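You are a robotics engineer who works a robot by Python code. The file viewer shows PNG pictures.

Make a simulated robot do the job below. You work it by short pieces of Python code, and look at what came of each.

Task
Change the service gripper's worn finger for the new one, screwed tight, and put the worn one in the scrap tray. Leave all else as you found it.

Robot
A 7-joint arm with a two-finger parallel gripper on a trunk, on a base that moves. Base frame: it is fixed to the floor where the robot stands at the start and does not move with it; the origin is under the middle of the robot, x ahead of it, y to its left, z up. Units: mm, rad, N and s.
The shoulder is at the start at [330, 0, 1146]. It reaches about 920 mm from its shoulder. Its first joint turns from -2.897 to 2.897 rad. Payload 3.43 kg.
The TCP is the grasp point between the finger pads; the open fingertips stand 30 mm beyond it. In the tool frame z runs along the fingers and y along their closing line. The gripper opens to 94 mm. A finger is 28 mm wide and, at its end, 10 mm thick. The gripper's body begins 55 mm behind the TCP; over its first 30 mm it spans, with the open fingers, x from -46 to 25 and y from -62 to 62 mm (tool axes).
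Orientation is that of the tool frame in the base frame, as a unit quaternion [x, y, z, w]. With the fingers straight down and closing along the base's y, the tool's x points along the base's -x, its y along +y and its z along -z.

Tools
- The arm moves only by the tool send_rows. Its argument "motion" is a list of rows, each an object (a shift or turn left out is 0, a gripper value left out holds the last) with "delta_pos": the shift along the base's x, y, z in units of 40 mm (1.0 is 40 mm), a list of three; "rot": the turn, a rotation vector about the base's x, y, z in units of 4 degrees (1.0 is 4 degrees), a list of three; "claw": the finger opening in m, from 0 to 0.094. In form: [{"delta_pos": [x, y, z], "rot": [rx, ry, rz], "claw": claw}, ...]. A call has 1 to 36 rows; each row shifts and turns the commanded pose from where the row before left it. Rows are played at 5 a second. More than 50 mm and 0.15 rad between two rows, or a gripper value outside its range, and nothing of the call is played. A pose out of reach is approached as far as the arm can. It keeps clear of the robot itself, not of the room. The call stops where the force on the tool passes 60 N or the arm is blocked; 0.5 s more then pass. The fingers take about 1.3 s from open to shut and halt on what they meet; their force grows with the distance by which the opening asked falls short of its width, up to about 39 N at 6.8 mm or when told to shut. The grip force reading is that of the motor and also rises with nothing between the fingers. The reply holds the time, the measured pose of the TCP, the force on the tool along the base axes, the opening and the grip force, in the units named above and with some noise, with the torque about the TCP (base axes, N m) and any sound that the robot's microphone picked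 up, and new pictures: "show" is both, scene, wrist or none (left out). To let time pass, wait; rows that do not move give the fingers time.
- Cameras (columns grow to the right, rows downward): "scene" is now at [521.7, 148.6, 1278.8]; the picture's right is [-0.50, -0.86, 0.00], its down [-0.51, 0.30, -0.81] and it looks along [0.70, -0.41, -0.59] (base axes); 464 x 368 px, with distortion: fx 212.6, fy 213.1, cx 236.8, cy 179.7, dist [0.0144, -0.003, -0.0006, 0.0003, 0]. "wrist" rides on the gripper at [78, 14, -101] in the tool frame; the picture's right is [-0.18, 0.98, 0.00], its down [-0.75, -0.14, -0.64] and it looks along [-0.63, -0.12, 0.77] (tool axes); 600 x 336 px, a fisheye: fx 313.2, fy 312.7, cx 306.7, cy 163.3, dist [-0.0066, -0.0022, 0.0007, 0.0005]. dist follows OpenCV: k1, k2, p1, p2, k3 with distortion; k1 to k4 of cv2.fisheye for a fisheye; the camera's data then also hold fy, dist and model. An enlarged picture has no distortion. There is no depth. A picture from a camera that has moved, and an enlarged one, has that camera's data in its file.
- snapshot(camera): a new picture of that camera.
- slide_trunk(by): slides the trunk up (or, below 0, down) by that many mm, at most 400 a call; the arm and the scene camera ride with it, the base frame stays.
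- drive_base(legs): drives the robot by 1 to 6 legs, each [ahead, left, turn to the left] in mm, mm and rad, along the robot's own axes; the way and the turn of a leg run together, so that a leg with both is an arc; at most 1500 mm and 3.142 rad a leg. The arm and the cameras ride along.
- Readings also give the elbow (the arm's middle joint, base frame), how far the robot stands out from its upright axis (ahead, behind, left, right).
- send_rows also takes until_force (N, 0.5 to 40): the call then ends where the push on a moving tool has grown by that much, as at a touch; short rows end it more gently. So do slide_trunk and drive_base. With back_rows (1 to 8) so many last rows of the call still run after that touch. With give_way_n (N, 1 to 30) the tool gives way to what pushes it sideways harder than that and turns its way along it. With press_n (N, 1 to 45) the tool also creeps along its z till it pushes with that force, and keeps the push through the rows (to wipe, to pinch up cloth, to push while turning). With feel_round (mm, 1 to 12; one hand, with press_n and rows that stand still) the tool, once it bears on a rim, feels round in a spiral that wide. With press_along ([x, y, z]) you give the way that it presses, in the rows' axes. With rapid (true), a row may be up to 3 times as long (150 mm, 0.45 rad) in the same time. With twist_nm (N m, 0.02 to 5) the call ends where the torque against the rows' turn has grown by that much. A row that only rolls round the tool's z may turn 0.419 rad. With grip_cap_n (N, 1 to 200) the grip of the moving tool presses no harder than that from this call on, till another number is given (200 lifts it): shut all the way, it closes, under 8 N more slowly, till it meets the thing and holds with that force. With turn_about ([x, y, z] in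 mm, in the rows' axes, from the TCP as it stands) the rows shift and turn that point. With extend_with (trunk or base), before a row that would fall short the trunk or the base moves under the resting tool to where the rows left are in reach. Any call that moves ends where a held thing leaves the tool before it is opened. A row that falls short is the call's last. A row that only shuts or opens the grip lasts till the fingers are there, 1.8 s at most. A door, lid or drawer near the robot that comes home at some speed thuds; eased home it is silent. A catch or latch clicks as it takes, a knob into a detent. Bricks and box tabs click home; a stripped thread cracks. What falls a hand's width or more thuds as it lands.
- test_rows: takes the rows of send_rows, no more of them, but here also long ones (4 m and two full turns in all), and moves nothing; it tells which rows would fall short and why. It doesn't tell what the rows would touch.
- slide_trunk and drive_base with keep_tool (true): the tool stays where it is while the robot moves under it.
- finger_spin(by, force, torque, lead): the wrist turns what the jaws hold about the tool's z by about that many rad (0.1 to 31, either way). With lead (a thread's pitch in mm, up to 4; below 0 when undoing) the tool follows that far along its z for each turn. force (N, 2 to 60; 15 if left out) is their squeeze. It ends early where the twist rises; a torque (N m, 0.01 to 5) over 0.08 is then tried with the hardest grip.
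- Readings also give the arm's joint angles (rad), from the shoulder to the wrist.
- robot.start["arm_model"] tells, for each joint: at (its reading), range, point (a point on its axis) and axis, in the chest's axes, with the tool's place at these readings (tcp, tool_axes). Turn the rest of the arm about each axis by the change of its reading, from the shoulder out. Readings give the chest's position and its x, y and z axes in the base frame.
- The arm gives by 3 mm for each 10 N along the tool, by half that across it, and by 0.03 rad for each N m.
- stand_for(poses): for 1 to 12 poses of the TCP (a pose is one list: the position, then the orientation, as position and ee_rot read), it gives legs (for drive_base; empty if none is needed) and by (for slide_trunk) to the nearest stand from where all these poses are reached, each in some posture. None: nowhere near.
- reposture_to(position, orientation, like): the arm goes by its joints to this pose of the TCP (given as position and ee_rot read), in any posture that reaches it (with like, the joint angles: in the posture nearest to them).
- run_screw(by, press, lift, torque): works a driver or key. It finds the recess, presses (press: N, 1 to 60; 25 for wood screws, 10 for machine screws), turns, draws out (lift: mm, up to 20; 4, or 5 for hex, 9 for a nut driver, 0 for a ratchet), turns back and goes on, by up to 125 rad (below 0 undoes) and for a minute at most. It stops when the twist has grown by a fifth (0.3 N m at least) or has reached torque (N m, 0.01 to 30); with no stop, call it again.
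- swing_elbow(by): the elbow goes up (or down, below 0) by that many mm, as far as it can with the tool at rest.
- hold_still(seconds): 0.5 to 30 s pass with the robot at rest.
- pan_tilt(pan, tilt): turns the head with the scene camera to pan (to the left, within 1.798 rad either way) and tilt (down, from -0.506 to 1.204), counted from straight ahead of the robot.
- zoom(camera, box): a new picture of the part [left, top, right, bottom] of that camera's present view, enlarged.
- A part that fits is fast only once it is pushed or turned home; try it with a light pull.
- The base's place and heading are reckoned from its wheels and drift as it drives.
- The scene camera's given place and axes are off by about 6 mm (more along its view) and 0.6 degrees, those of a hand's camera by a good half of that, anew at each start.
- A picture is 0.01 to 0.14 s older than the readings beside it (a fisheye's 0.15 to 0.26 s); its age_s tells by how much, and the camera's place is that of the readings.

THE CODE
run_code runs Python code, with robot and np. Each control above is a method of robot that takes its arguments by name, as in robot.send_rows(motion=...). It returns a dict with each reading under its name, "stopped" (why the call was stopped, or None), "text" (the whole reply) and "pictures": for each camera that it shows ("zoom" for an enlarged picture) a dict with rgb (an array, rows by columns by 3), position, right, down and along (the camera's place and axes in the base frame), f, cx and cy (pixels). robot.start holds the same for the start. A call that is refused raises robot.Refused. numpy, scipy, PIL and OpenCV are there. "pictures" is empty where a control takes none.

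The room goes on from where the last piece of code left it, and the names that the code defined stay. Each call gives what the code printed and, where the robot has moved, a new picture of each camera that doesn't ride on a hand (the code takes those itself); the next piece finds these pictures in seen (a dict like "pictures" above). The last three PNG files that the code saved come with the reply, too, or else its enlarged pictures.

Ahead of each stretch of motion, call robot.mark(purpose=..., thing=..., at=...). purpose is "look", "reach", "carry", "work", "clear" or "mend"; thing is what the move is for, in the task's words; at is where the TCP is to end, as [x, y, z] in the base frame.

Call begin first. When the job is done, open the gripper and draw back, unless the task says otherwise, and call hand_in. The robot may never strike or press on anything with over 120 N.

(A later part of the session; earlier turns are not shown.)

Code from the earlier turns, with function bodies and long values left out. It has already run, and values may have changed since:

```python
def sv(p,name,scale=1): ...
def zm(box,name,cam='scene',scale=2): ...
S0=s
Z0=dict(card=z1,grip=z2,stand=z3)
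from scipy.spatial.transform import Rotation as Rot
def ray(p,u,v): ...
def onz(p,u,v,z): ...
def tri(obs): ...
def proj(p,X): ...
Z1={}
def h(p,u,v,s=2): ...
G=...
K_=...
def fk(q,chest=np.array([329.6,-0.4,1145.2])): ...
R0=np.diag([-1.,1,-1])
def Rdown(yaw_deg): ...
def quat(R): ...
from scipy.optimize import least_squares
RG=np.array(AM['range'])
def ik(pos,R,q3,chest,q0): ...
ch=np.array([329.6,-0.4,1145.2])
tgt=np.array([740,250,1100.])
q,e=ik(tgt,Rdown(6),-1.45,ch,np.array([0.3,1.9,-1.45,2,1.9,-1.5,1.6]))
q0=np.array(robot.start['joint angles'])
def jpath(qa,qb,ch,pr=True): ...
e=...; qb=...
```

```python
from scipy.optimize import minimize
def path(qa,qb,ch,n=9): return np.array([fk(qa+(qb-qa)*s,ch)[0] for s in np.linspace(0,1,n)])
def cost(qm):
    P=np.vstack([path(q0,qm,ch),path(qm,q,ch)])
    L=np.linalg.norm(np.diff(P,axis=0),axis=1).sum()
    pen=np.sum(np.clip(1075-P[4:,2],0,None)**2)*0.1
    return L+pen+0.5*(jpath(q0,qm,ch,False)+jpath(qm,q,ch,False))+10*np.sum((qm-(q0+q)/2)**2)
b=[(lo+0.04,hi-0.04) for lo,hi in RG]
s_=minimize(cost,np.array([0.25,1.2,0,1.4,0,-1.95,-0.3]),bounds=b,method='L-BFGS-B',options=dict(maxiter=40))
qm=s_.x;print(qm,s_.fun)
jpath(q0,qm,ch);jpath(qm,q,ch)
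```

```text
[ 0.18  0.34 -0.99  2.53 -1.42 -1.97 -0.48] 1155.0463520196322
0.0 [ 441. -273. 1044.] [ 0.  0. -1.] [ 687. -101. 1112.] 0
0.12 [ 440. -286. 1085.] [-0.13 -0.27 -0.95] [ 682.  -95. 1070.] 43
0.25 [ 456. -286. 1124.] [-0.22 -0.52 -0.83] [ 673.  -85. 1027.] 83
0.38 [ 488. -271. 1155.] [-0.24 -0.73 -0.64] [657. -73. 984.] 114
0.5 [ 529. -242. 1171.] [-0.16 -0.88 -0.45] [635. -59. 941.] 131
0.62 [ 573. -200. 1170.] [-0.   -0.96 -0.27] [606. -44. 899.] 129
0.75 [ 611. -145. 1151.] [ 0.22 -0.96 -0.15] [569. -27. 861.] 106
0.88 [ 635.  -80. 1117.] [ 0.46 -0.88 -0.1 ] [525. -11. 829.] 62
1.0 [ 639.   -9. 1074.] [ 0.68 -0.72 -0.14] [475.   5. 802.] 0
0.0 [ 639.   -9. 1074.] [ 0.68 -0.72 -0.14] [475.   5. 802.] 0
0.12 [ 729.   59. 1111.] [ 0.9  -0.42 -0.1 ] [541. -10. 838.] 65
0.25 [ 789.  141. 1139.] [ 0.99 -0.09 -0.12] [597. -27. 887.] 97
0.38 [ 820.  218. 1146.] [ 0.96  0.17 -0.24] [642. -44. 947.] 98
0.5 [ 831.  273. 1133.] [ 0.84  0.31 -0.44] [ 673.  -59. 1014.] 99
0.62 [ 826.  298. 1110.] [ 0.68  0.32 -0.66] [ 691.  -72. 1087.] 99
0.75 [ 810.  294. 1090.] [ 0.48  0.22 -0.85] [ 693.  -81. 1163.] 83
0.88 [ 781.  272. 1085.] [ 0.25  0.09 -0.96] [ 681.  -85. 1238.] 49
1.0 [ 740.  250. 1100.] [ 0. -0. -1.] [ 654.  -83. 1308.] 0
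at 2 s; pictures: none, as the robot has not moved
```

```python
def cost2(qm):
    F=[fk(a+(b_-a)*s,ch) for a,b_ in [(q0,qm),(qm,q)] for s in np.linspace(0,1,7)]
    P=np.array([f[0] for f in F]);T=np.array([np.arccos(np.clip(-f[1][2,2],-1,1)) for f in F]);E=np.array([f[2][3] for f in F])
    L=np.linalg.norm(np.diff(P,axis=0),axis=1).sum()
    def dev(P):
        u=(P[-1]-P[0])/np.linalg.norm(P[-1]-P[0]);D=P-P[0];return np.linalg.norm(D-np.outer(D@u,u),axis=1).max()
    return L+np.sum(np.clip(1085-P[4:,2],0,None)**2)*0.1+np.sum(np.clip(1000-E[:,2],0,None)**2)*0.1+200*np.mean(T**2)+0.1*(max(0,dev(P[:7])-140)**2+max(0,dev(P[7:])-140)**2)
s_=minimize(cost2,np.array([0.25,1.2,0,1.4,0,-1.95,-0.3]),bounds=b,method='L-BFGS-B',options=dict(maxiter=60))
qm=s_.x;print(qm,s_.fun)
jpath(q0,qm,ch);jpath(qm,q,ch)
```

```text
[ 0.73  1.17 -0.48  2.19 -0.17 -1.97 -0.3 ] 1829.3180521932163
0.0 [ 441. -273. 1044.] [ 0.  0. -1.] [ 687. -101. 1112.] 0
0.12 [ 445. -327. 1087.] [ 0.04 -0.32 -0.95] [ 680. -121. 1107.] 61
0.25 [ 456. -368. 1145.] [ 0.07 -0.59 -0.81] [ 672. -140. 1100.] 115
0.38 [ 478. -393. 1211.] [ 0.12 -0.78 -0.61] [ 664. -157. 1092.] 156
0.5 [ 515. -398. 1275.] [ 0.21 -0.89 -0.4 ] [ 654. -172. 1083.] 176
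0.62 [ 566. -385. 1327.] [ 0.32 -0.92 -0.22] [ 644. -187. 1073.] 171
0.75 [ 629. -357. 1357.] [ 0.46 -0.88 -0.1 ] [ 633. -200. 1061.] 139
0.88 [ 699. -319. 1360.] [ 0.6  -0.8  -0.07] [ 620. -212. 1047.] 80
1.0 [ 768. -276. 1330.] [ 0.71 -0.69 -0.13] [ 607. -223. 1033.] 0
0.0 [ 768. -276. 1330.] [ 0.71 -0.69 -0.13] [ 607. -223. 1033.] 0
0.12 [ 836. -174. 1352.] [ 0.89 -0.44 -0.14] [ 626. -213. 1068.] 94
0.25 [ 878.  -64. 1349.] [ 0.96 -0.18 -0.22] [ 642. -199. 1104.] 157
0.38 [ 893.   40. 1323.] [ 0.93  0.03 -0.37] [ 654. -183. 1140.] 184
0.5 [ 886.  127. 1279.] [ 0.81  0.16 -0.56] [ 663. -165. 1175.] 179
0.62 [ 862.  190. 1227.] [ 0.64  0.21 -0.74] [ 667. -146. 1210.] 149
0.75 [ 826.  229. 1175.] [ 0.44  0.17 -0.88] [ 667. -125. 1244.] 103
0.88 [ 784.  246. 1131.] [ 0.22  0.09 -0.97] [ 663. -104. 1277.] 51
1.0 [ 740.  250. 1100.] [ 0. -0. -1.] [ 654.  -83. 1308.] 0
at 2 s; pictures: none, as the robot has not moved
```

```python
for P,B in [([960,-230,1060],[950,250,1060]),([970,-230,1055],[960,250,1055]),([1000,-130,1055],[960,250,1055]),([1005,-130,1055],[945,250,1055])]:
    for qa3 in [0.9,1.15,1.4]:
        qa,e=ik(np.array(P,float),Rdown(6),qa3,ch,np.array([0,1.5,1.15,1.2,-1.5,-1.8,-1.5]))
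        for q3 in [-0.8,-1.0]:
            qb,e2=ik(np.array(B,float),Rdown(6),q3,ch,q)
            print(P,B,qa,round(e,2),qb,round(e2,2),round(jpath(qa,qb,ch,False)))
    d=(np.array(P)-np.array(robot.start['position']))/40
    print(P,robot.test_rows(motion=[{'delta_pos':d.tolist(),'rot':[0,0,1.5]}])['text'])
jpath(qa,qb,ch)
print(onz(S0,195,172,857),onz(S0,277,141,857))
```

```text
[960, -230, 1060] [950, 250, 1060] [ 0.05  1.58  0.9   0.55 -0.98 -1.91 -0.61] 0.0 [-0.06  1.39 -0.8   1.12  1.04 -2.01  0.85] 0.15 131
[960, -230, 1060] [950, 250, 1060] [ 0.05  1.58  0.9   0.55 -0.98 -1.91 -0.61] 0.0 [-0.06  1.5  -1.    1.04  1.19 -2.01  0.88] 0.0 150
[960, -230, 1060] [950, 250, 1060] [ 0.03  1.65  1.15  0.53 -1.24 -1.84 -0.63] 0.0 [-0.06  1.39 -0.8   1.12  1.04 -2.01  0.85] 0.15 147
[960, -230, 1060] [950, 250, 1060] [ 0.03  1.65  1.15  0.53 -1.24 -1.84 -0.63] 0.0 [-0.06  1.5  -1.    1.04  1.19 -2.01  0.88] 0.0 169
[960, -230, 1060] [950, 250, 1060] [ 0.01  1.71  1.4   0.51 -1.49 -1.77 -0.64] 0.0 [-0.06  1.39 -0.8   1.12  1.04 -2.01  0.85] 0.15 161
[960, -230, 1060] [950, 250, 1060] [ 0.01  1.71  1.4   0.51 -1.49 -1.77 -0.64] 0.0 [-0.06  1.5  -1.    1.04  1.19 -2.01  0.88] 0.0 188
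[960, -230, 1060] every row is in reach
[970, -230, 1055] [960, 250, 1055] [ 0.09  1.61  0.9   0.44 -0.96 -1.87 -0.55] 0.0 [-0.12  1.43 -0.8   0.97  0.99 -2.01  0.78] 0.1 114
[970, -230, 1055] [960, 250, 1055] [ 0.09  1.61  0.9   0.44 -0.96 -1.87 -0.55] 0.0 [-0.09  1.51 -1.    0.95  1.16 -1.98  0.83] 0.0 137
[970, -230, 1055] [960, 250, 1055] [ 0.07  1.66  1.15  0.42 -1.22 -1.82 -0.57] 0.0 [-0.12  1.43 -0.8   0.97  0.99 -2.01  0.78] 0.1 127
[970, -230, 1055] [960, 250, 1055] [ 0.07  1.66  1.15  0.42 -1.22 -1.82 -0.57] 0.0 [-0.09  1.51 -1.    0.95  1.16 -1.98  0.83] 0.0 153
[970, -230, 1055] [960, 250, 1055] [ 0.06  1.7   1.4   0.4  -1.47 -1.76 -0.57] 0.0 [-0.12  1.43 -0.8   0.97  0.99 -2.01  0.78] 0.1 137
[970, -230, 1055] [960, 250, 1055] [ 0.06  1.7   1.4   0.4  -1.47 -1.76 -0.57] 0.0 [-0.09  1.51 -1.    0.95  1.16 -1.98  0.83] 0.0 167
[970, -230, 1055] every row is in reach
[1000, -130, 1055] [960, 250, 1055] [-0.05  1.62  0.9   0.41 -0.96 -1.86 -0.38] 0.0 [-0.12  1.43 -0.8   0.97  0.99 -2.01  0.78] 0.1 102
[1000, -130, 1055] [960, 250, 1055] [-0.05  1.62  0.9   0.41 -0.96 -1.86 -0.38] 0.0 [-0.09  1.51 -1.    0.95  1.16 -1.98  0.83] 0.0 126
[1000, -130, 1055] [960, 250, 1055] [-0.07  1.66  1.15  0.38 -1.21 -1.81 -0.39] 0.0 [-0.12  1.43 -0.8   0.97  0.99 -2.01  0.78] 0.1 113
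[1000, -130, 1055] [960, 250, 1055] [-0.07  1.66  1.15  0.38 -1.21 -1.81 -0.39] 0.0 [-0.09  1.51 -1.    0.95  1.16 -1.98  0.83] 0.0 141
[1000, -130, 1055] [960, 250, 1055] [-0.07  1.71  1.4   0.37 -1.46 -1.76 -0.4 ] 0.0 [-0.12  1.43 -0.8   0.97  0.99 -2.01  0.78] 0.1 123
[1000, -130, 1055] [960, 250, 1055] [-0.07  1.71  1.4   0.37 -1.46 -1.76 -0.4 ] 0.0 [-0.09  1.51 -1.    0.95  1.16 -1.98  0.83] 0.0 154
[1000, -130, 1055] every row is in reach
[1005, -130, 1055] [945, 250, 1055] [-0.02  1.64  0.9   0.32 -0.94 -1.83 -0.34] 0.0 [-0.04  1.36 -0.8   1.17  1.05 -2.01  0.88] 0.16 112
[1005, -130, 1055] [945, 250, 1055] [-0.02  1.64  0.9   0.32 -0.94 -1.83 -0.34] 0.0 [-0.04  1.47 -1.    1.09  1.19 -2.01  0.91] 0.01 135
[1005, -130, 1055] [945, 250, 1055] [-0.03  1.68  1.15  0.29 -1.19 -1.79 -0.35] 0.0 [-0.04  1.36 -0.8   1.17  1.05 -2.01  0.88] 0.16 120
[1005, -130, 1055] [945, 250, 1055] [-0.03  1.68  1.15  0.29 -1.19 -1.79 -0.35] 0.0 [-0.04  1.47 -1.    1.09  1.19 -2.01  0.91] 0.01 147
[1005, -130, 1055] [945, 250, 1055] [-0.03  1.71  1.4   0.27 -1.44 -1.75 -0.35] 0.0 [-0.04  1.36 -0.8   1.17  1.05 -2.01  0.88] 0.16 126
[1005, -130, 1055] [945, 250, 1055] [-0.03  1.71  1.4   0.27 -1.44 -1.75 -0.35] 0.0 [-0.04  1.47 -1.    1.09  1.19 -2.01  0.91] 0.01 156
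[1005, -130, 1055] every row is in reach
0.0 [1005. -130. 1055.] [ 0. -0. -1.] [ 697.  -25. 1205.] 0
0.12 [1008. -143. 1071.] [ 0.07  0.03 -1.  ] [ 697.  -22. 1204.] 21
0.25 [1020. -142. 1102.] [ 0.18  0.05 -0.98] [ 698.  -15. 1202.] 51
0.38 [1036. -119. 1141.] [ 0.29  0.06 -0.95] [ 698.   -6. 1198.] 92
0.5 [1050.  -69. 1176.] [ 0.38  0.08 -0.92] [ 699.    5. 1191.] 133
0.62 [1055.    6. 1195.] [ 0.4   0.12 -0.91] [ 700.   16. 1180.] 156
0.75 [1042.   96. 1183.] [ 0.35  0.14 -0.93] [ 701.   27. 1167.] 146
0.88 [1006.  185. 1134.] [ 0.21  0.12 -0.97] [ 700.   37. 1150.] 94
1.0 [ 945.  250. 1055.] [ 0.    0.01 -1.  ] [ 699.   44. 1130.] 0
[1131.32  -36.    857.  ] [1178.27 -440.35  857.  ]
at 2 s; pictures: scene
```

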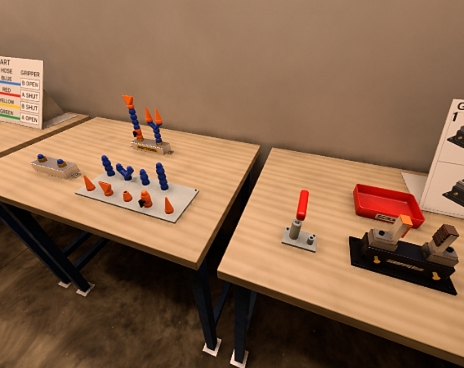

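```python
LAST={'r':robot.start}
def pose(r=None):
    r=r or LAST['r']
    return np.array(r['position'],float),Rot.from_quat(r['ee_rot']).as_matrix()
def rows_to(p0,Ra,p1,Rb,step=40,astep=0.13,claw=None,ease=True):
    d=np.array(p1,float)-p0; rv=Rot.from_matrix(Rb@Ra.T).as_rotvec()
    n=max(1,int(np.ceil(max(np.linalg.norm(d)/step,np.linalg.norm(rv)/astep))))
    w=np.ones(n)
    if ease and n>=2: w=np.r_[0.5,np.ones(n-1),0.5]
    w=w/w.sum();out=[]
    for x in w:
        row={'delta_pos':(d*x/40).tolist(),'rot':(np.degrees(rv*x)/4).tolist()}
        if claw is not None: row['claw']=claw
        out.append(row)
    return out
def rep(r):
    LAST['r']=r
    p,R=pose(r)
    e=Rot.from_matrix(R@R0.T).as_euler('zyx',degrees=True)
    print('t',r['clock'],'stop',r['stopped'],'pos',p,'yaw/ry/rx',e,'F',r['ft_force'],'T',r['ft_torque'],'w',r['width'],'gf',r['gripper_force'],'\n  q',r['joint angles'],'elbow',r['elbow'],'chest',r['chest position'])
    return r
def go(wps,**kw):
    p,R=pose();rows=[]
    for w in wps:
        p1=np.array(w[0],float);R1=w[1] if w[1] is not None else R
        o=w[2] if len(w)>2 else {}
        rows+=rows_to(p,R,p1,R1,**o);p,R=p1,R1
    return rep(robot.send_rows(motion=rows,**kw))
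def wsnap(name=None,scale=1.5):
    w=robot.snapshot(camera='wrist')['pictures']['wrist']
    if name: sv(w,name,scale)
    return w
robot.mark(purpose='reach',thing='hex key',at=[965,-225,1060])
r=go([([770,-242,1058],Rdown(4),dict(step=46))])
W0=wsnap('z0.png')
```

```text
t 3.8 stop None pos [ 769.2 -242.5 1058.5] yaw/ry/rx [ 3.9  -0.12 -0.11] F [0.5, -0.5, -0.1] T [0.01, -0.02, 0.0] w 94.2 gf 0.0 
  q [-0.298, 1.7, 1.395, 1.52, -1.693, -1.751, -1.312] elbow [688.7, 72.9, 1200.8] chest [330.0, -0.0, 1144.9]
at 4 s; pictures: scene, z0.png
```

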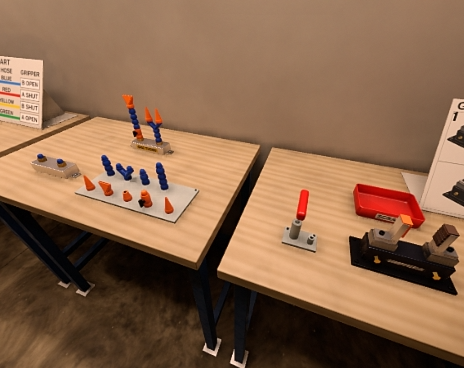

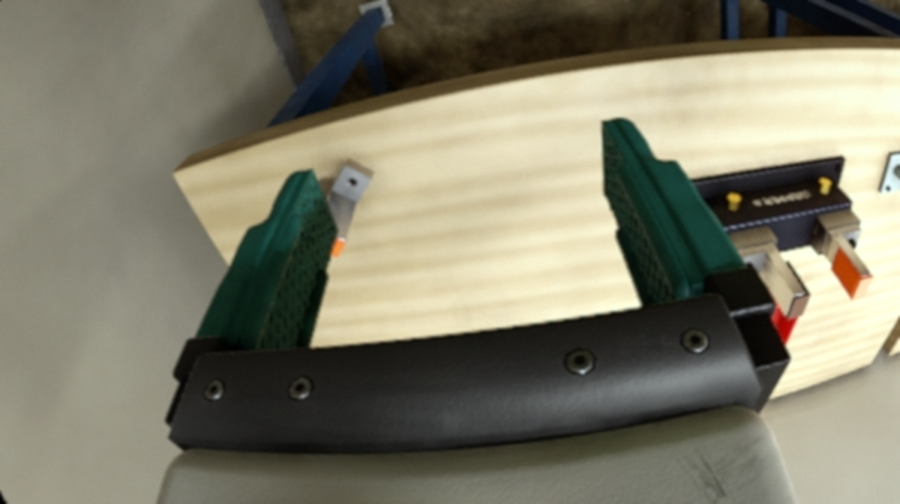

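```python
print(onz(W0,352/1.5,181/1.5,870))
WZ0={}
WZ0['new']=zm([185,95,285,185],'z0.png','wrist',1.5)
WZ0['g']=zm([455,95,600,225],'z1.png','wrist',1.5)
WZ0['r']=LAST['r']
print({k:(v if k!='rgb' else v.shape) for k,v in WZ0['g'].items()})
print({k:(v if k!='rgb' else v.shape) for k,v in W0.items()})
```

```text
[ 862.48 -334.69  870.  ]
{'position': array([ 692. , -233.9, 1159.3]), 'right': array([ 0.12,  0.99, -0.  ]), 'down': array([ 0.76, -0.09,  0.64]), 'along': array([ 0.64, -0.08, -0.77]), 'f': 664.5, 'cx': -341.3, 'cy': 310.8, 'age_s': 0.217, 'rgb': (600, 600, 3)}
{'position': array([ 692. , -233.9, 1159.3]), 'right': array([ 0.12,  0.99, -0.  ]), 'down': array([ 0.76, -0.09,  0.64]), 'along': array([ 0.64, -0.08, -0.77]), 'f': 313.2, 'cx': 306.7, 'cy': 163.3, 'fy': 312.7, 'dist': array([-0.01, -0.  ,  0.  ,  0.  ]), 'model': 'fisheye', 'age_s': 0.217, 'rgb': (336, 600, 3)}
at 4 s; pictures: z0.png, z1.png
```

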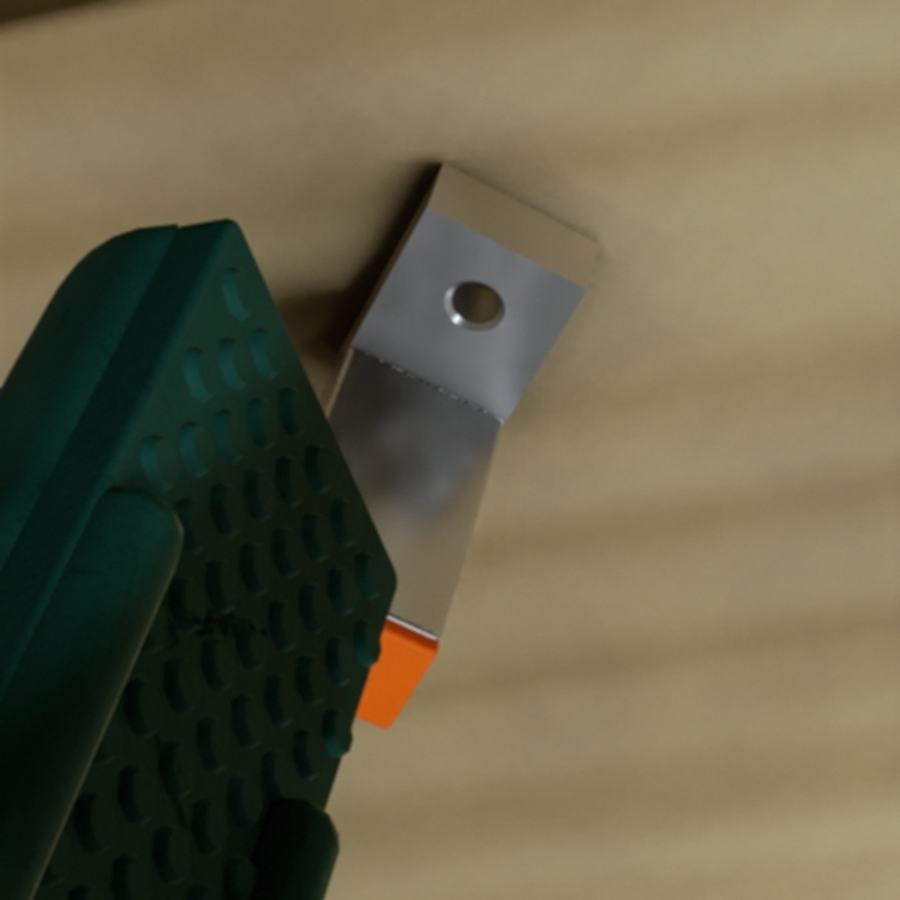

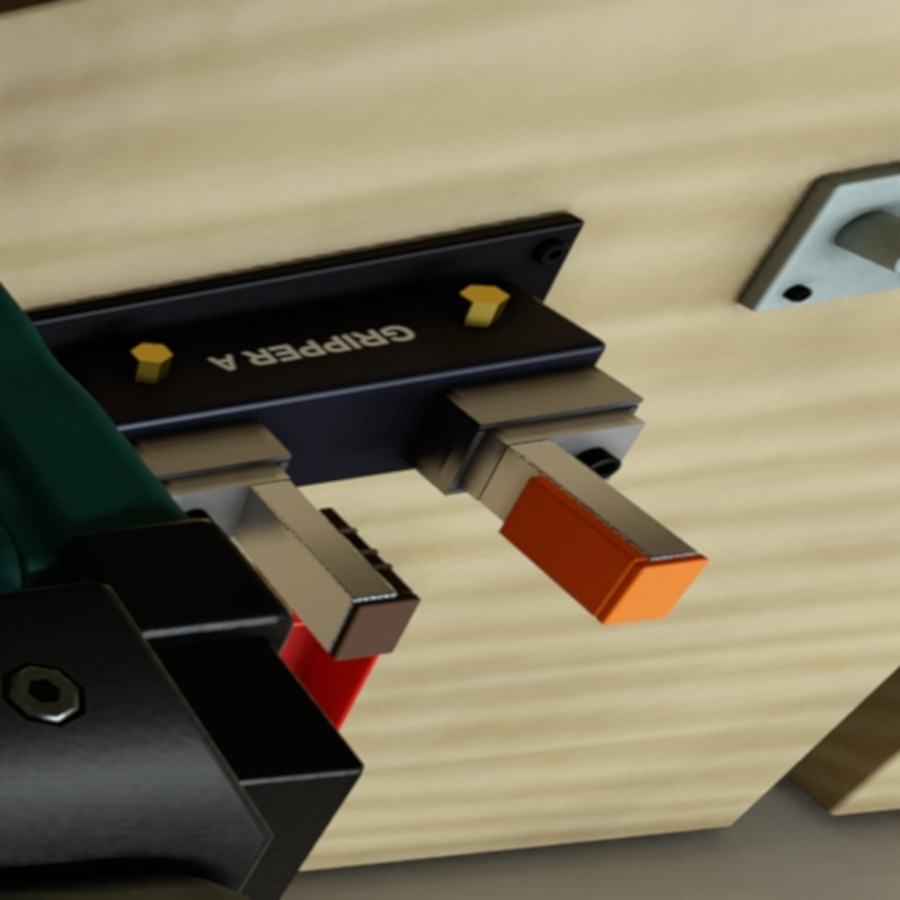

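```python
robot.mark(purpose='reach',thing='hex key',at=[988,-180,1055])
r=go([([988,-180,1055],Rdown(6),dict(step=44))])
W1=wsnap('z0.png')
qa=np.array(r['joint angles']);ch=np.array(r['chest position'])
for B in [[950,250,1060],[960,250,1055]]:
    for q3 in [-1.0,-1.1,-1.2,-1.3]:
        qb,e2=ik(np.array(B,float),Rdown(6),q3,ch,q)
        print(B,qb,round(e2,3),round(jpath(qa,qb,ch,False)))
zm([120,100,250,240],'z1.png','wrist',1.3);zm([380,65,520,215],'z2.png','wrist',1.3)
```

```text
t 5.7 stop None pos [ 987.4 -180.2 1054.8] yaw/ry/rx [5.84 0.24 0.22] F [0.9, 0.2, 0.3] T [-0.02, 0.03, -0.05] w 94.2 gf 0.0 
  q [0.002, 1.724, 1.473, 0.368, -1.532, -1.752, -0.475] elbow [696.4, -38.9, 1203.9] chest [330.8, 0.3, 1142.8]
[950, 250, 1060] [-0.05  1.5  -1.    1.05  1.2  -2.01  0.89] 0.009 173
[950, 250, 1060] [-0.02  1.54 -1.1   1.05  1.3  -1.96  0.91] 0.0 194
[950, 250, 1060] [ 0.    1.59 -1.2   1.06  1.4  -1.9   0.92] 0.0 218
[950, 250, 1060] [ 0.02  1.64 -1.3   1.06  1.5  -1.84  0.93] 0.0 242
[960, 250, 1055] [-0.08  1.51 -1.    0.96  1.17 -1.99  0.83] 0.0 163
[960, 250, 1055] [-0.05  1.55 -1.1   0.97  1.27 -1.94  0.86] 0.0 184
[960, 250, 1055] [-0.03  1.59 -1.2   0.98  1.37 -1.89  0.87] 0.0 206
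[960, 250, 1055] [-0.01  1.64 -1.3   0.98  1.48 -1.83  0.89] 0.0 228
at 6 s; pictures: scene, z0.png, z1.png, z2.png
```

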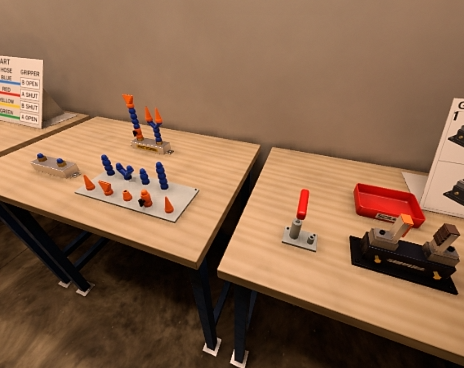

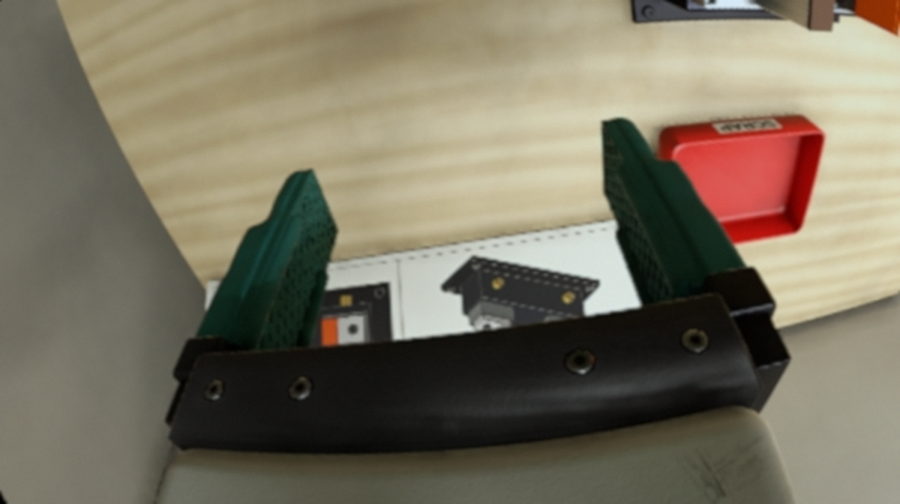

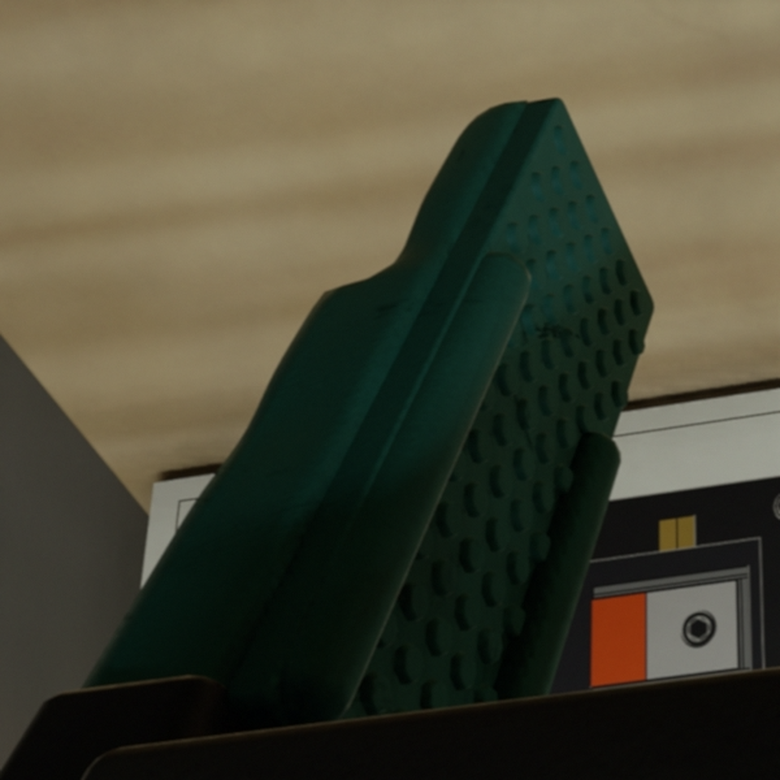

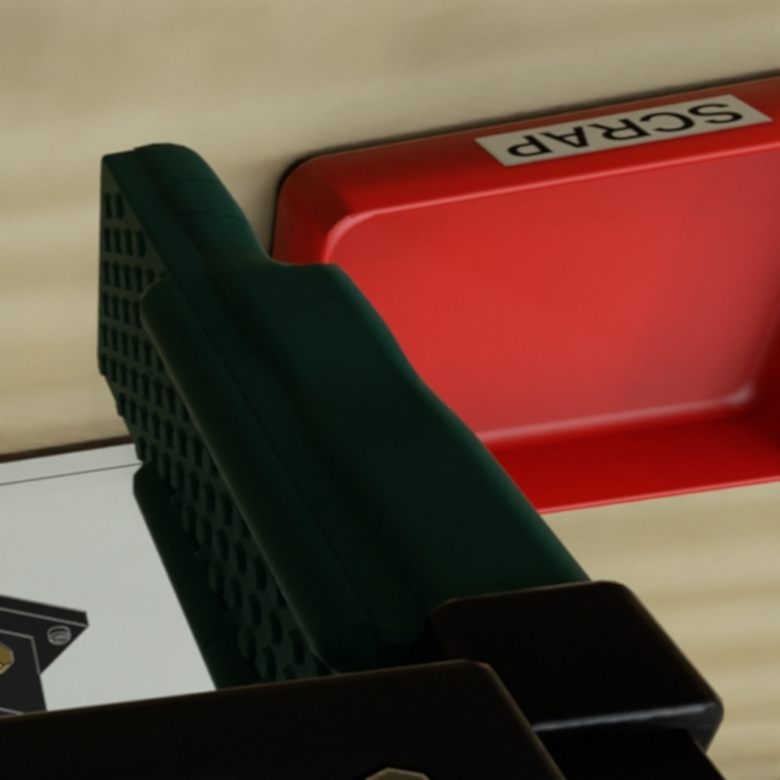

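```python
WZ1={'r':LAST['r']}
WZ1['fl']=robot.zoom(camera='wrist',box=[120,100,250,240])['pictures']['zoom']
WZ1['fr']=robot.zoom(camera='wrist',box=[380,65,520,215])['pictures']['zoom']
B=np.array([955,250,1057.])
qb,e2=ik(B,Rdown(6),-1.05,ch,q);print(qb,e2,jpath(qa,qb,ch,False))
robot.mark(purpose='reach',thing='hex key',at=B.tolist())
try:
    r=rep(robot.reposture_to(position=B.tolist(),orientation=quat(Rdown(6)),like=[float(x) for x in qb]))
    W2=wsnap('z0.png')
except robot.Refused as ex: print('refused',ex)
```

```text
[-0.05  1.52 -1.05  1.01  1.23 -1.98  0.87] 3.4315741362954653e-15 178.0525715362782
t 11.1 stop None pos [ 955.6  251.  1055.9] yaw/ry/rx [ 5.96 -0.12 -0.11] F [-0.4, -0.6, 0.1] T [-0.03, -0.01, -0.02] w 94.2 gf 0.1 
  q [-0.051, 1.518, -1.058, 1.007, 1.23, -1.969, 0.871] elbow [702.8, 52.6, 1149.9] chest [330.3, 0.0, 1147.0]
at 11 s; pictures: scene, z0.png
```

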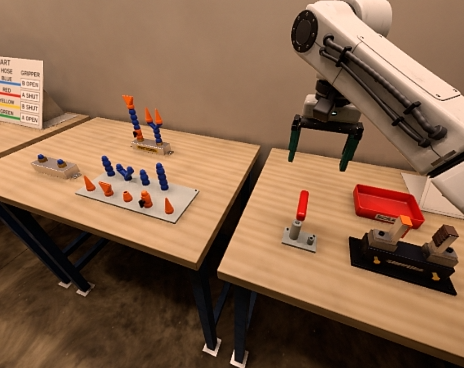

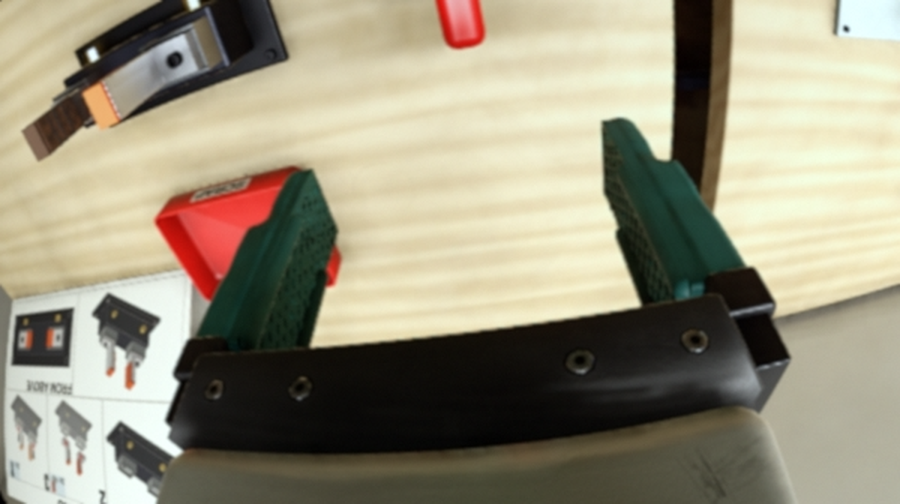

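```python
WZ2={'r':LAST['r']}
WZ2['g']=zm([10,0,200,115],'z0.png','wrist',1.8)
Z1['hand']=zm([280,105,370,180],'z1.png')
Z1['hand_r']=LAST['r']
print({k:(v if k!='rgb' else v.shape) for k,v in WZ2['g'].items()})
```

```text
{'position': array([ 878.2,  257.2, 1158.9]), 'right': array([0.08, 1.  , 0.  ]), 'down': array([ 0.76, -0.06,  0.64]), 'along': array([ 0.64, -0.05, -0.77]), 'f': 452.5, 'cx': 761.8, 'cy': 546.6, 'age_s': 0.204, 'rgb': (600, 600, 3)}
at 11 s; pictures: z0.png, z1.png
```

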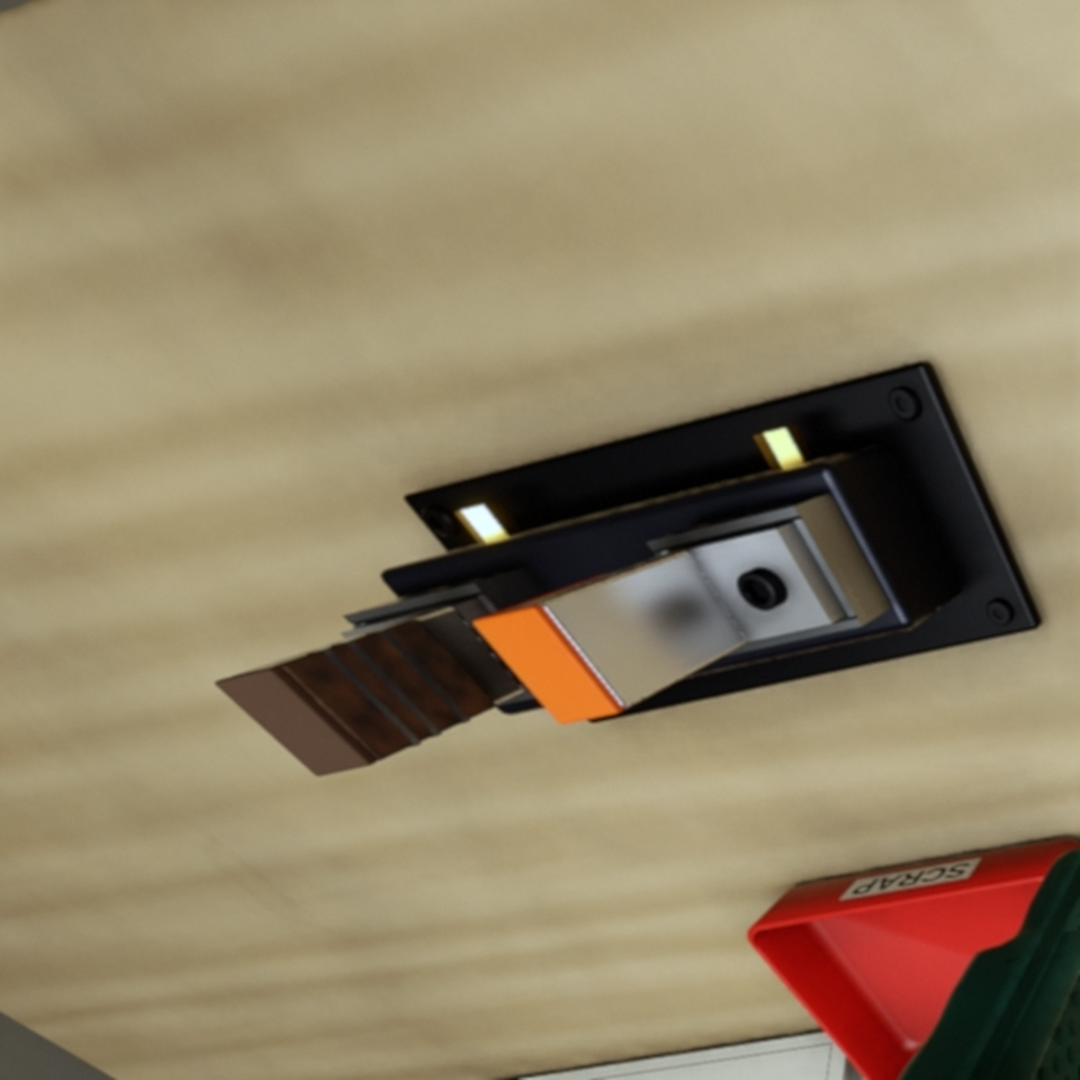

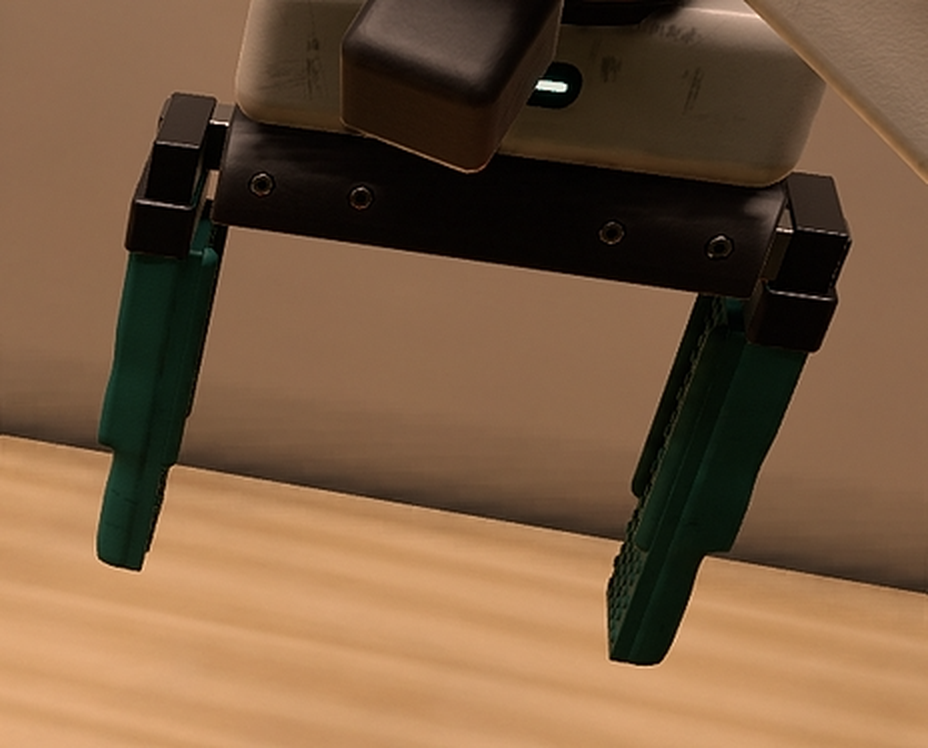

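```python
OBS=[]  # (name, pic, u, v, cam, epoch, reading)
def add(pic,s,cam,ep,d,r=None):
    for k,(u,v) in d.items():
        _,uu,vv=h(pic,u,v,s); OBS.append((k,pic,uu,vv,cam,ep,r))
add(Z0['gall'],2,'s',0,{k:v[0] for k,v in G.items()}); add(Z1['g'],2,'s',0,{k:v[1] for k,v in G.items()})
add(Z0['st'],2,'s',0,{k:v[0] for k,v in K_.items() if k[0]!='h'}); add(Z1['st'],2,'s',0,{k:v[1] for k,v in K_.items() if k[0]!='h'})
add(WZ0['g'],1.5,'w',0,dict(oFL=(708,559),oFR=(646,560),oBR=(606,625),oBL=(666,618),bFL=(419,599),bFR=(358,605),bBR=(336,660),bBL=(393,652),hL=(484,294),hR=(151,353),pFL=(583,221),kBR=(757,310)))
add(WZ2['g'],1.8,'w',0,dict(oFL=(533,606),oFR=(473,620),oBR=(561,724),oBL=(614,714),bFL=(271,668),bFR=(215,683),bBR=(320,776),bBL=(368,765),sL=(757,590),pFL=(922,364),pBL=(1035,626),pFR=(405,497)))
add(Z1['hand'],2,'s',0,dict(T_s1=(262,184),T_s2=(361,197),T_s3=(611,232),T_s4=(720,246),T_pn=(141,570),T_mn=(611,659),T_mf=(607,592)),Z1['hand_r'])
add(W1,1.5,'w',0,dict(T_s1=(694,341),T_s2=(580,361),T_s3=(301,388),T_s4=(214,390)),WZ1['r'])
add(WZ1['fl'],1.3,'w',0,dict(T_mn=(560,98),T_mf=(654,307)),WZ1['r'])
add(WZ1['fr'],1.3,'w',0,dict(T_pn=(103,155),T_pf=(98,358)),WZ1['r'])
CAL={'s':np.zeros(6),'w':np.zeros(6),'base':np.zeros(3)}
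def camR(p): return np.stack([p['right'],p['down'],p['along']],1)
def corr(p,cam):
    c=CAL[cam];R=camR(p);R2=R@Rot.from_rotvec(c[3:]/100).as_matrix()
    q_=dict(p);q_['position']=np.array(p['position'])+R@c[:3];q_['right'],q_['down'],q_['along']=R2.T
    return q_
def BA(cur_ep=0,verbose=True):
    names=sorted({o[0] for o in OBS if not o[0].startswith('T_')})
    names=[n for n in names if sum(o[0]==n for o in OBS)>=2]
    obs=[o for o in OBS if o[0] in names or o[0].startswith('T_')]
    X0=np.array([tri([(o[1],o[2],o[3]) for o in obs if o[0]==n])[0] for n in names])
    Rs=np.array([camR(o[1]) for o in obs]);Ps=np.array([o[1]['position'] for o in obs])
    Dc=np.array([camR(o[1]).T@ray(o[1],o[2],o[3])[1] for o in obs])
    isw=np.array([o[4]=='w' for o in obs]);old=np.array([o[5]!=cur_ep and not o[0].startswith('T_') for o in obs])
    keys=[(o[4],)+tuple(np.round(o[1]['position']/3)) for o in obs];uk=sorted(set(keys));vi=np.array([uk.index(k) for k in keys])
    free=np.array([not(o[4]=='w' and o[0].startswith('T_')) for o in obs])[:,None]
    TP=[pose(o[6]) if o[0].startswith('T_') else None for o in obs]
    nv=len(uk)
    def res(x,full=False):
        cs,cw,bs,t=x[:6],x[6:12],x[12:15],x[15:22];V=x[22:22+6*nv].reshape(-1,6);X=x[22+6*nv:].reshape(-1,3)
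        a,b_,c,xs,y1,y2,zs=t
        T=dict(T_pn=(a,b_,c),T_pf=(-a,b_,c),T_mn=(a,-b_,c),T_mf=(-a,-b_,c),T_s1=(xs,y1,zs),T_s2=(xs,y2,zs),T_s3=(xs,-y2,zs),T_s4=(xs,-y1,zs))
        W=np.array([TP[i][0]+TP[i][1]@np.array(T[o[0]]) if TP[i] else X[names.index(o[0])] for i,o in enumerate(obs)])
        W[old]=Rot.from_rotvec([0,0,bs[2]/100]).apply(W[old])+[bs[0],bs[1],0] if old.any() else W[old]
        C=np.where(isw[:,None],cw,cs)+V[vi]*free
        Xc=np.einsum('nji,nj->ni',Rs,W-Ps)-C[:,:3]
        Xc=Rot.from_rotvec(C[:,3:]/100).inv().apply(Xc)
        e=np.cross(Dc,Xc)
        if full: return np.linalg.norm(e,axis=1)
        sg=np.where(isw,0.35,0.5)[:,None]
        return np.r_[(e/sg).ravel(),cs/[4,4,7,.8,.8,.8],cw/[2.5,2.5,4,.5,.5,.5],bs/[5,5,1],(t[:3]-[13,47.1,30])/[2,0.7,0.7],(V/[.25,.25,.25,.08,.08,.08]).ravel()]
    x0=np.r_[np.zeros(15),13,47,30,15,45,25,-55,np.zeros(6*nv),X0.ravel()]
    s=least_squares(res,x0,loss='soft_l1',f_scale=2)
    x=s.x;CAL['s'],CAL['w'],CAL['base']=x[:6],x[6:12],x[12:15]
    sd=np.sqrt(np.diag(np.linalg.inv(s.jac.T@s.jac)))
    P=dict(zip(names,x[22+6*nv:].reshape(-1,3)));SD=dict(zip(names,sd[22+6*nv:].reshape(-1,3)))
    e=res(x,True)
    if verbose:
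        print(CAL,'tool',x[15:22],'\nsd',sd[:15]);print('rms',np.sqrt(np.mean(e**2)),[(o[0],o[4],round(float(v),1)) for o,v in zip(obs,e) if v>0.9])
        for n in names: print(n,P[n],SD[n])
    return P
PT=BA()
```

```text
{'s': array([ 0.33, -5.2 ,  5.26, -0.66,  0.29, -0.84]), 'w': array([-1.86, -0.5 , -2.55,  1.35,  0.79, -0.39]), 'base': array([ 0.,  0., -0.])} tool [ 13.42  47.83  30.13  23.5   39.21  21.47 -64.02] 
sd [0.99 1.21 0.97 0.22 0.22 0.12 0.27 0.66 0.86 0.3  0.14 0.11 5.   5.
 1.  ]
rms 0.4167481897043791 [('oFL', 's', 1.2), ('bFL', 's', 0.9), ('pFL', 's', 1.0), ('oFR', 'w', 1.1)]
bBL [943.05   3.62 969.25] [0.62 0.49 0.95]
bBR [945.06 -11.47 969.17] [0.63 0.5  0.96]
bFL [919.75   0.66 968.68] [0.61 0.5  0.95]
bFR [921.66 -14.72 968.93] [0.61 0.49 0.94]
hL [890.11  78.03 866.63] [0.77 0.52 1.09]
hR [901.81 -25.89 867.05] [0.79 0.55 1.07]
kBL [912.88 280.21 846.46] [3.77 0.88 4.22]
kBR [921.41 200.89 846.72] [0.89 0.57 1.2 ]
kFL [866.28 275.08 843.28] [3.29 0.83 4.19]
kFR [874.78 195.41 844.82] [3.09 0.53 3.86]
oBL [935.23  73.18 969.75] [0.62 0.47 0.96]
oBR [936.85  58.32 969.6 ] [0.62 0.46 0.95]
oFL [911.62  70.62 968.97] [0.61 0.47 0.97]
oFR [912.72  55.48 969.02] [0.62 0.47 0.96]
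pBL [953.91 128.69 846.93] [0.91 0.58 1.26]
pFL [877.27 119.17 845.4 ] [0.74 0.48 1.09]
pFR [898.97 -68.78 844.93] [0.86 0.85 1.22]
post [889.72 252.63 901.22] [3.35 0.65 3.54]
rest [889.85 213.37 866.89] [3.23 0.52 3.7 ]
sL [920.57  88.1  922.96] [0.72 0.54 1.09]
sR [934.54 -28.26 922.26] [3.56 1.93 3.22]
at 11 s; pictures: none, as the robot has not moved
```

```python
robot.mark(purpose='reach',thing='hex key',at=[955,251,1056])
r=rep(robot.drive_base(legs=[[140,0,0]],keep_tool=True));print(r['robot x, y, heading'],r['stands out'])
r=rep(robot.pan_tilt(pan=-0.35,tilt=0.85))
S2=r['pictures']['scene']
WZ3={'r':r}
WZ3['g']=zm([10,0,200,115],'z0.png','wrist',1.8)
sv(S2,'z1.png',2)
```

```text
t 14.5 stop None pos [ 953.9  251.8 1055.9] yaw/ry/rx [ 6.07 -0.11  0.01] F [0.4, 0.1, 0.0] T [0.02, 0.0, 0.01] w 94.2 gf 0.2 
  q [0.208, 1.457, -1.14, 1.766, 1.534, -2.014, 1.424] elbow [840.9, -41.4, 1120.6] chest [470.5, -0.1, 1148.8]
[137.9, -1.6, 0.007] [862.0, 450.0, 313.0, 290.0]
t 16.1 stop None pos [ 954.   251.7 1055.6] yaw/ry/rx [ 6.07 -0.11  0.01] F [0.3, 0.1, -0.3] T [0.03, -0.03, -0.03] w 94.2 gf 0.1 
  q [0.208, 1.457, -1.14, 1.766, 1.534, -2.014, 1.422] elbow [840.9, -41.4, 1120.6] chest [470.6, -0.1, 1148.5]
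at 16 s; pictures: scene, z0.png, z1.png
```

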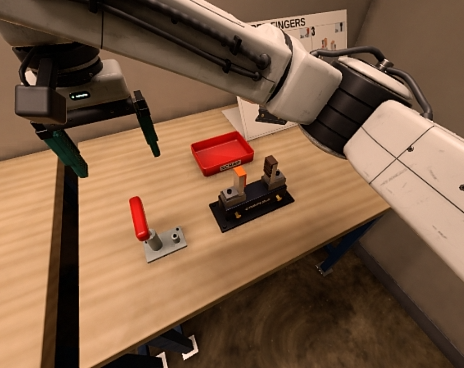

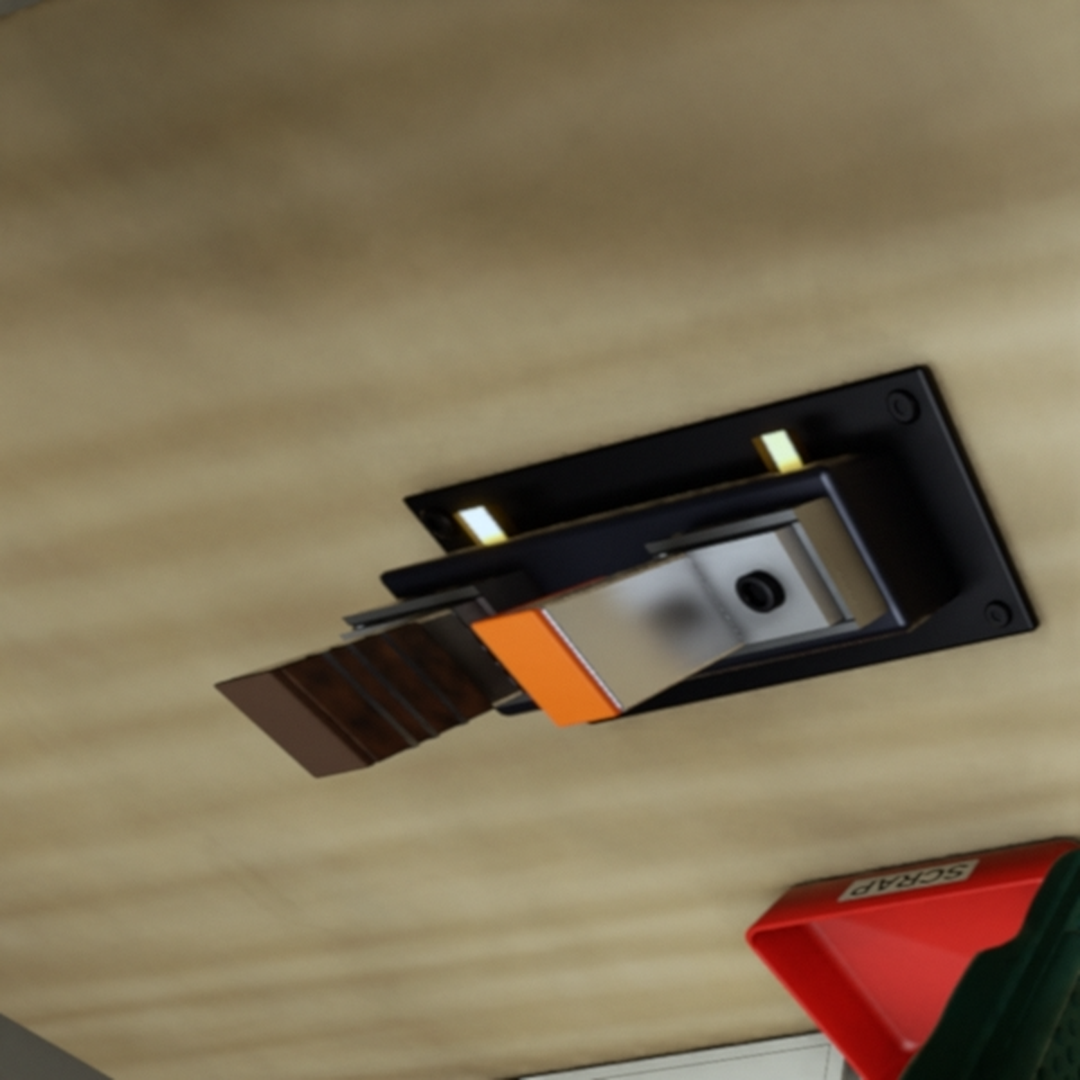

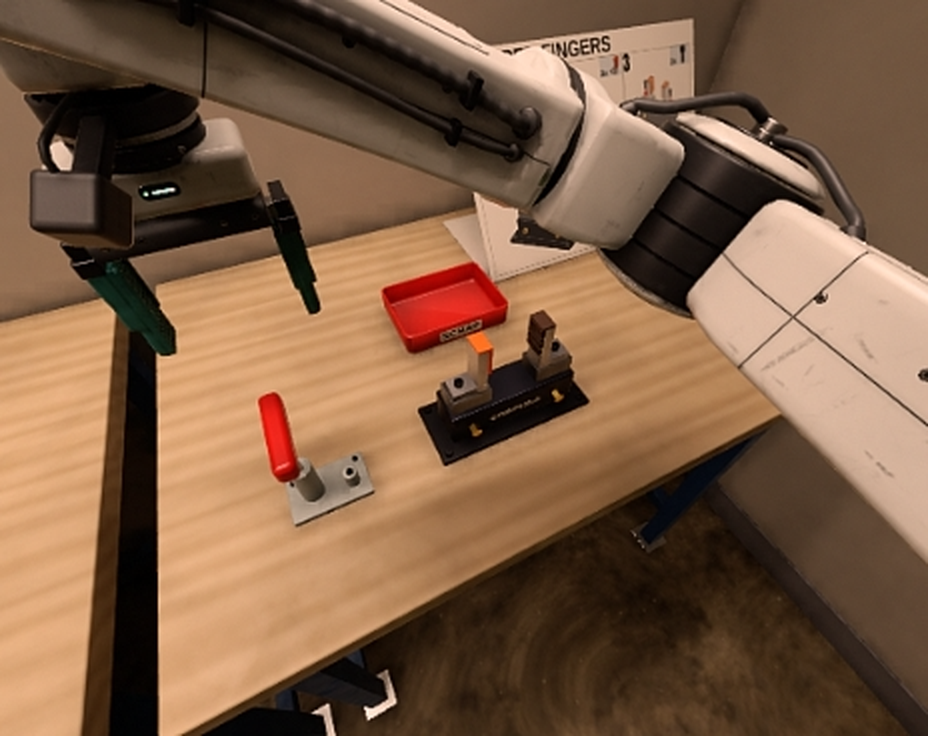

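```python
Z2={'r':LAST['r']}
Z2['g']=zm([205,152,298,235],'z0.png')
Z2['st']=zm([120,192,195,267],'z1.png')
Z2['hand']=zm([28,85,168,185],'z2.png')
add(WZ3['g'],1.8,'w',1,dict(oFL=(531,608),oFR=(471,622),oBR=(559,726),oBL=(612,716),bFL=(270,670),bFR=(214,685),bBR=(318,778),bBL=(366,767),sL=(754.5,593),pFL=(920,367),pBL=(1032,629),pFR=(403,499)))
```

```text
at 16 s; pictures: z0.png, z1.png, z2.png
```

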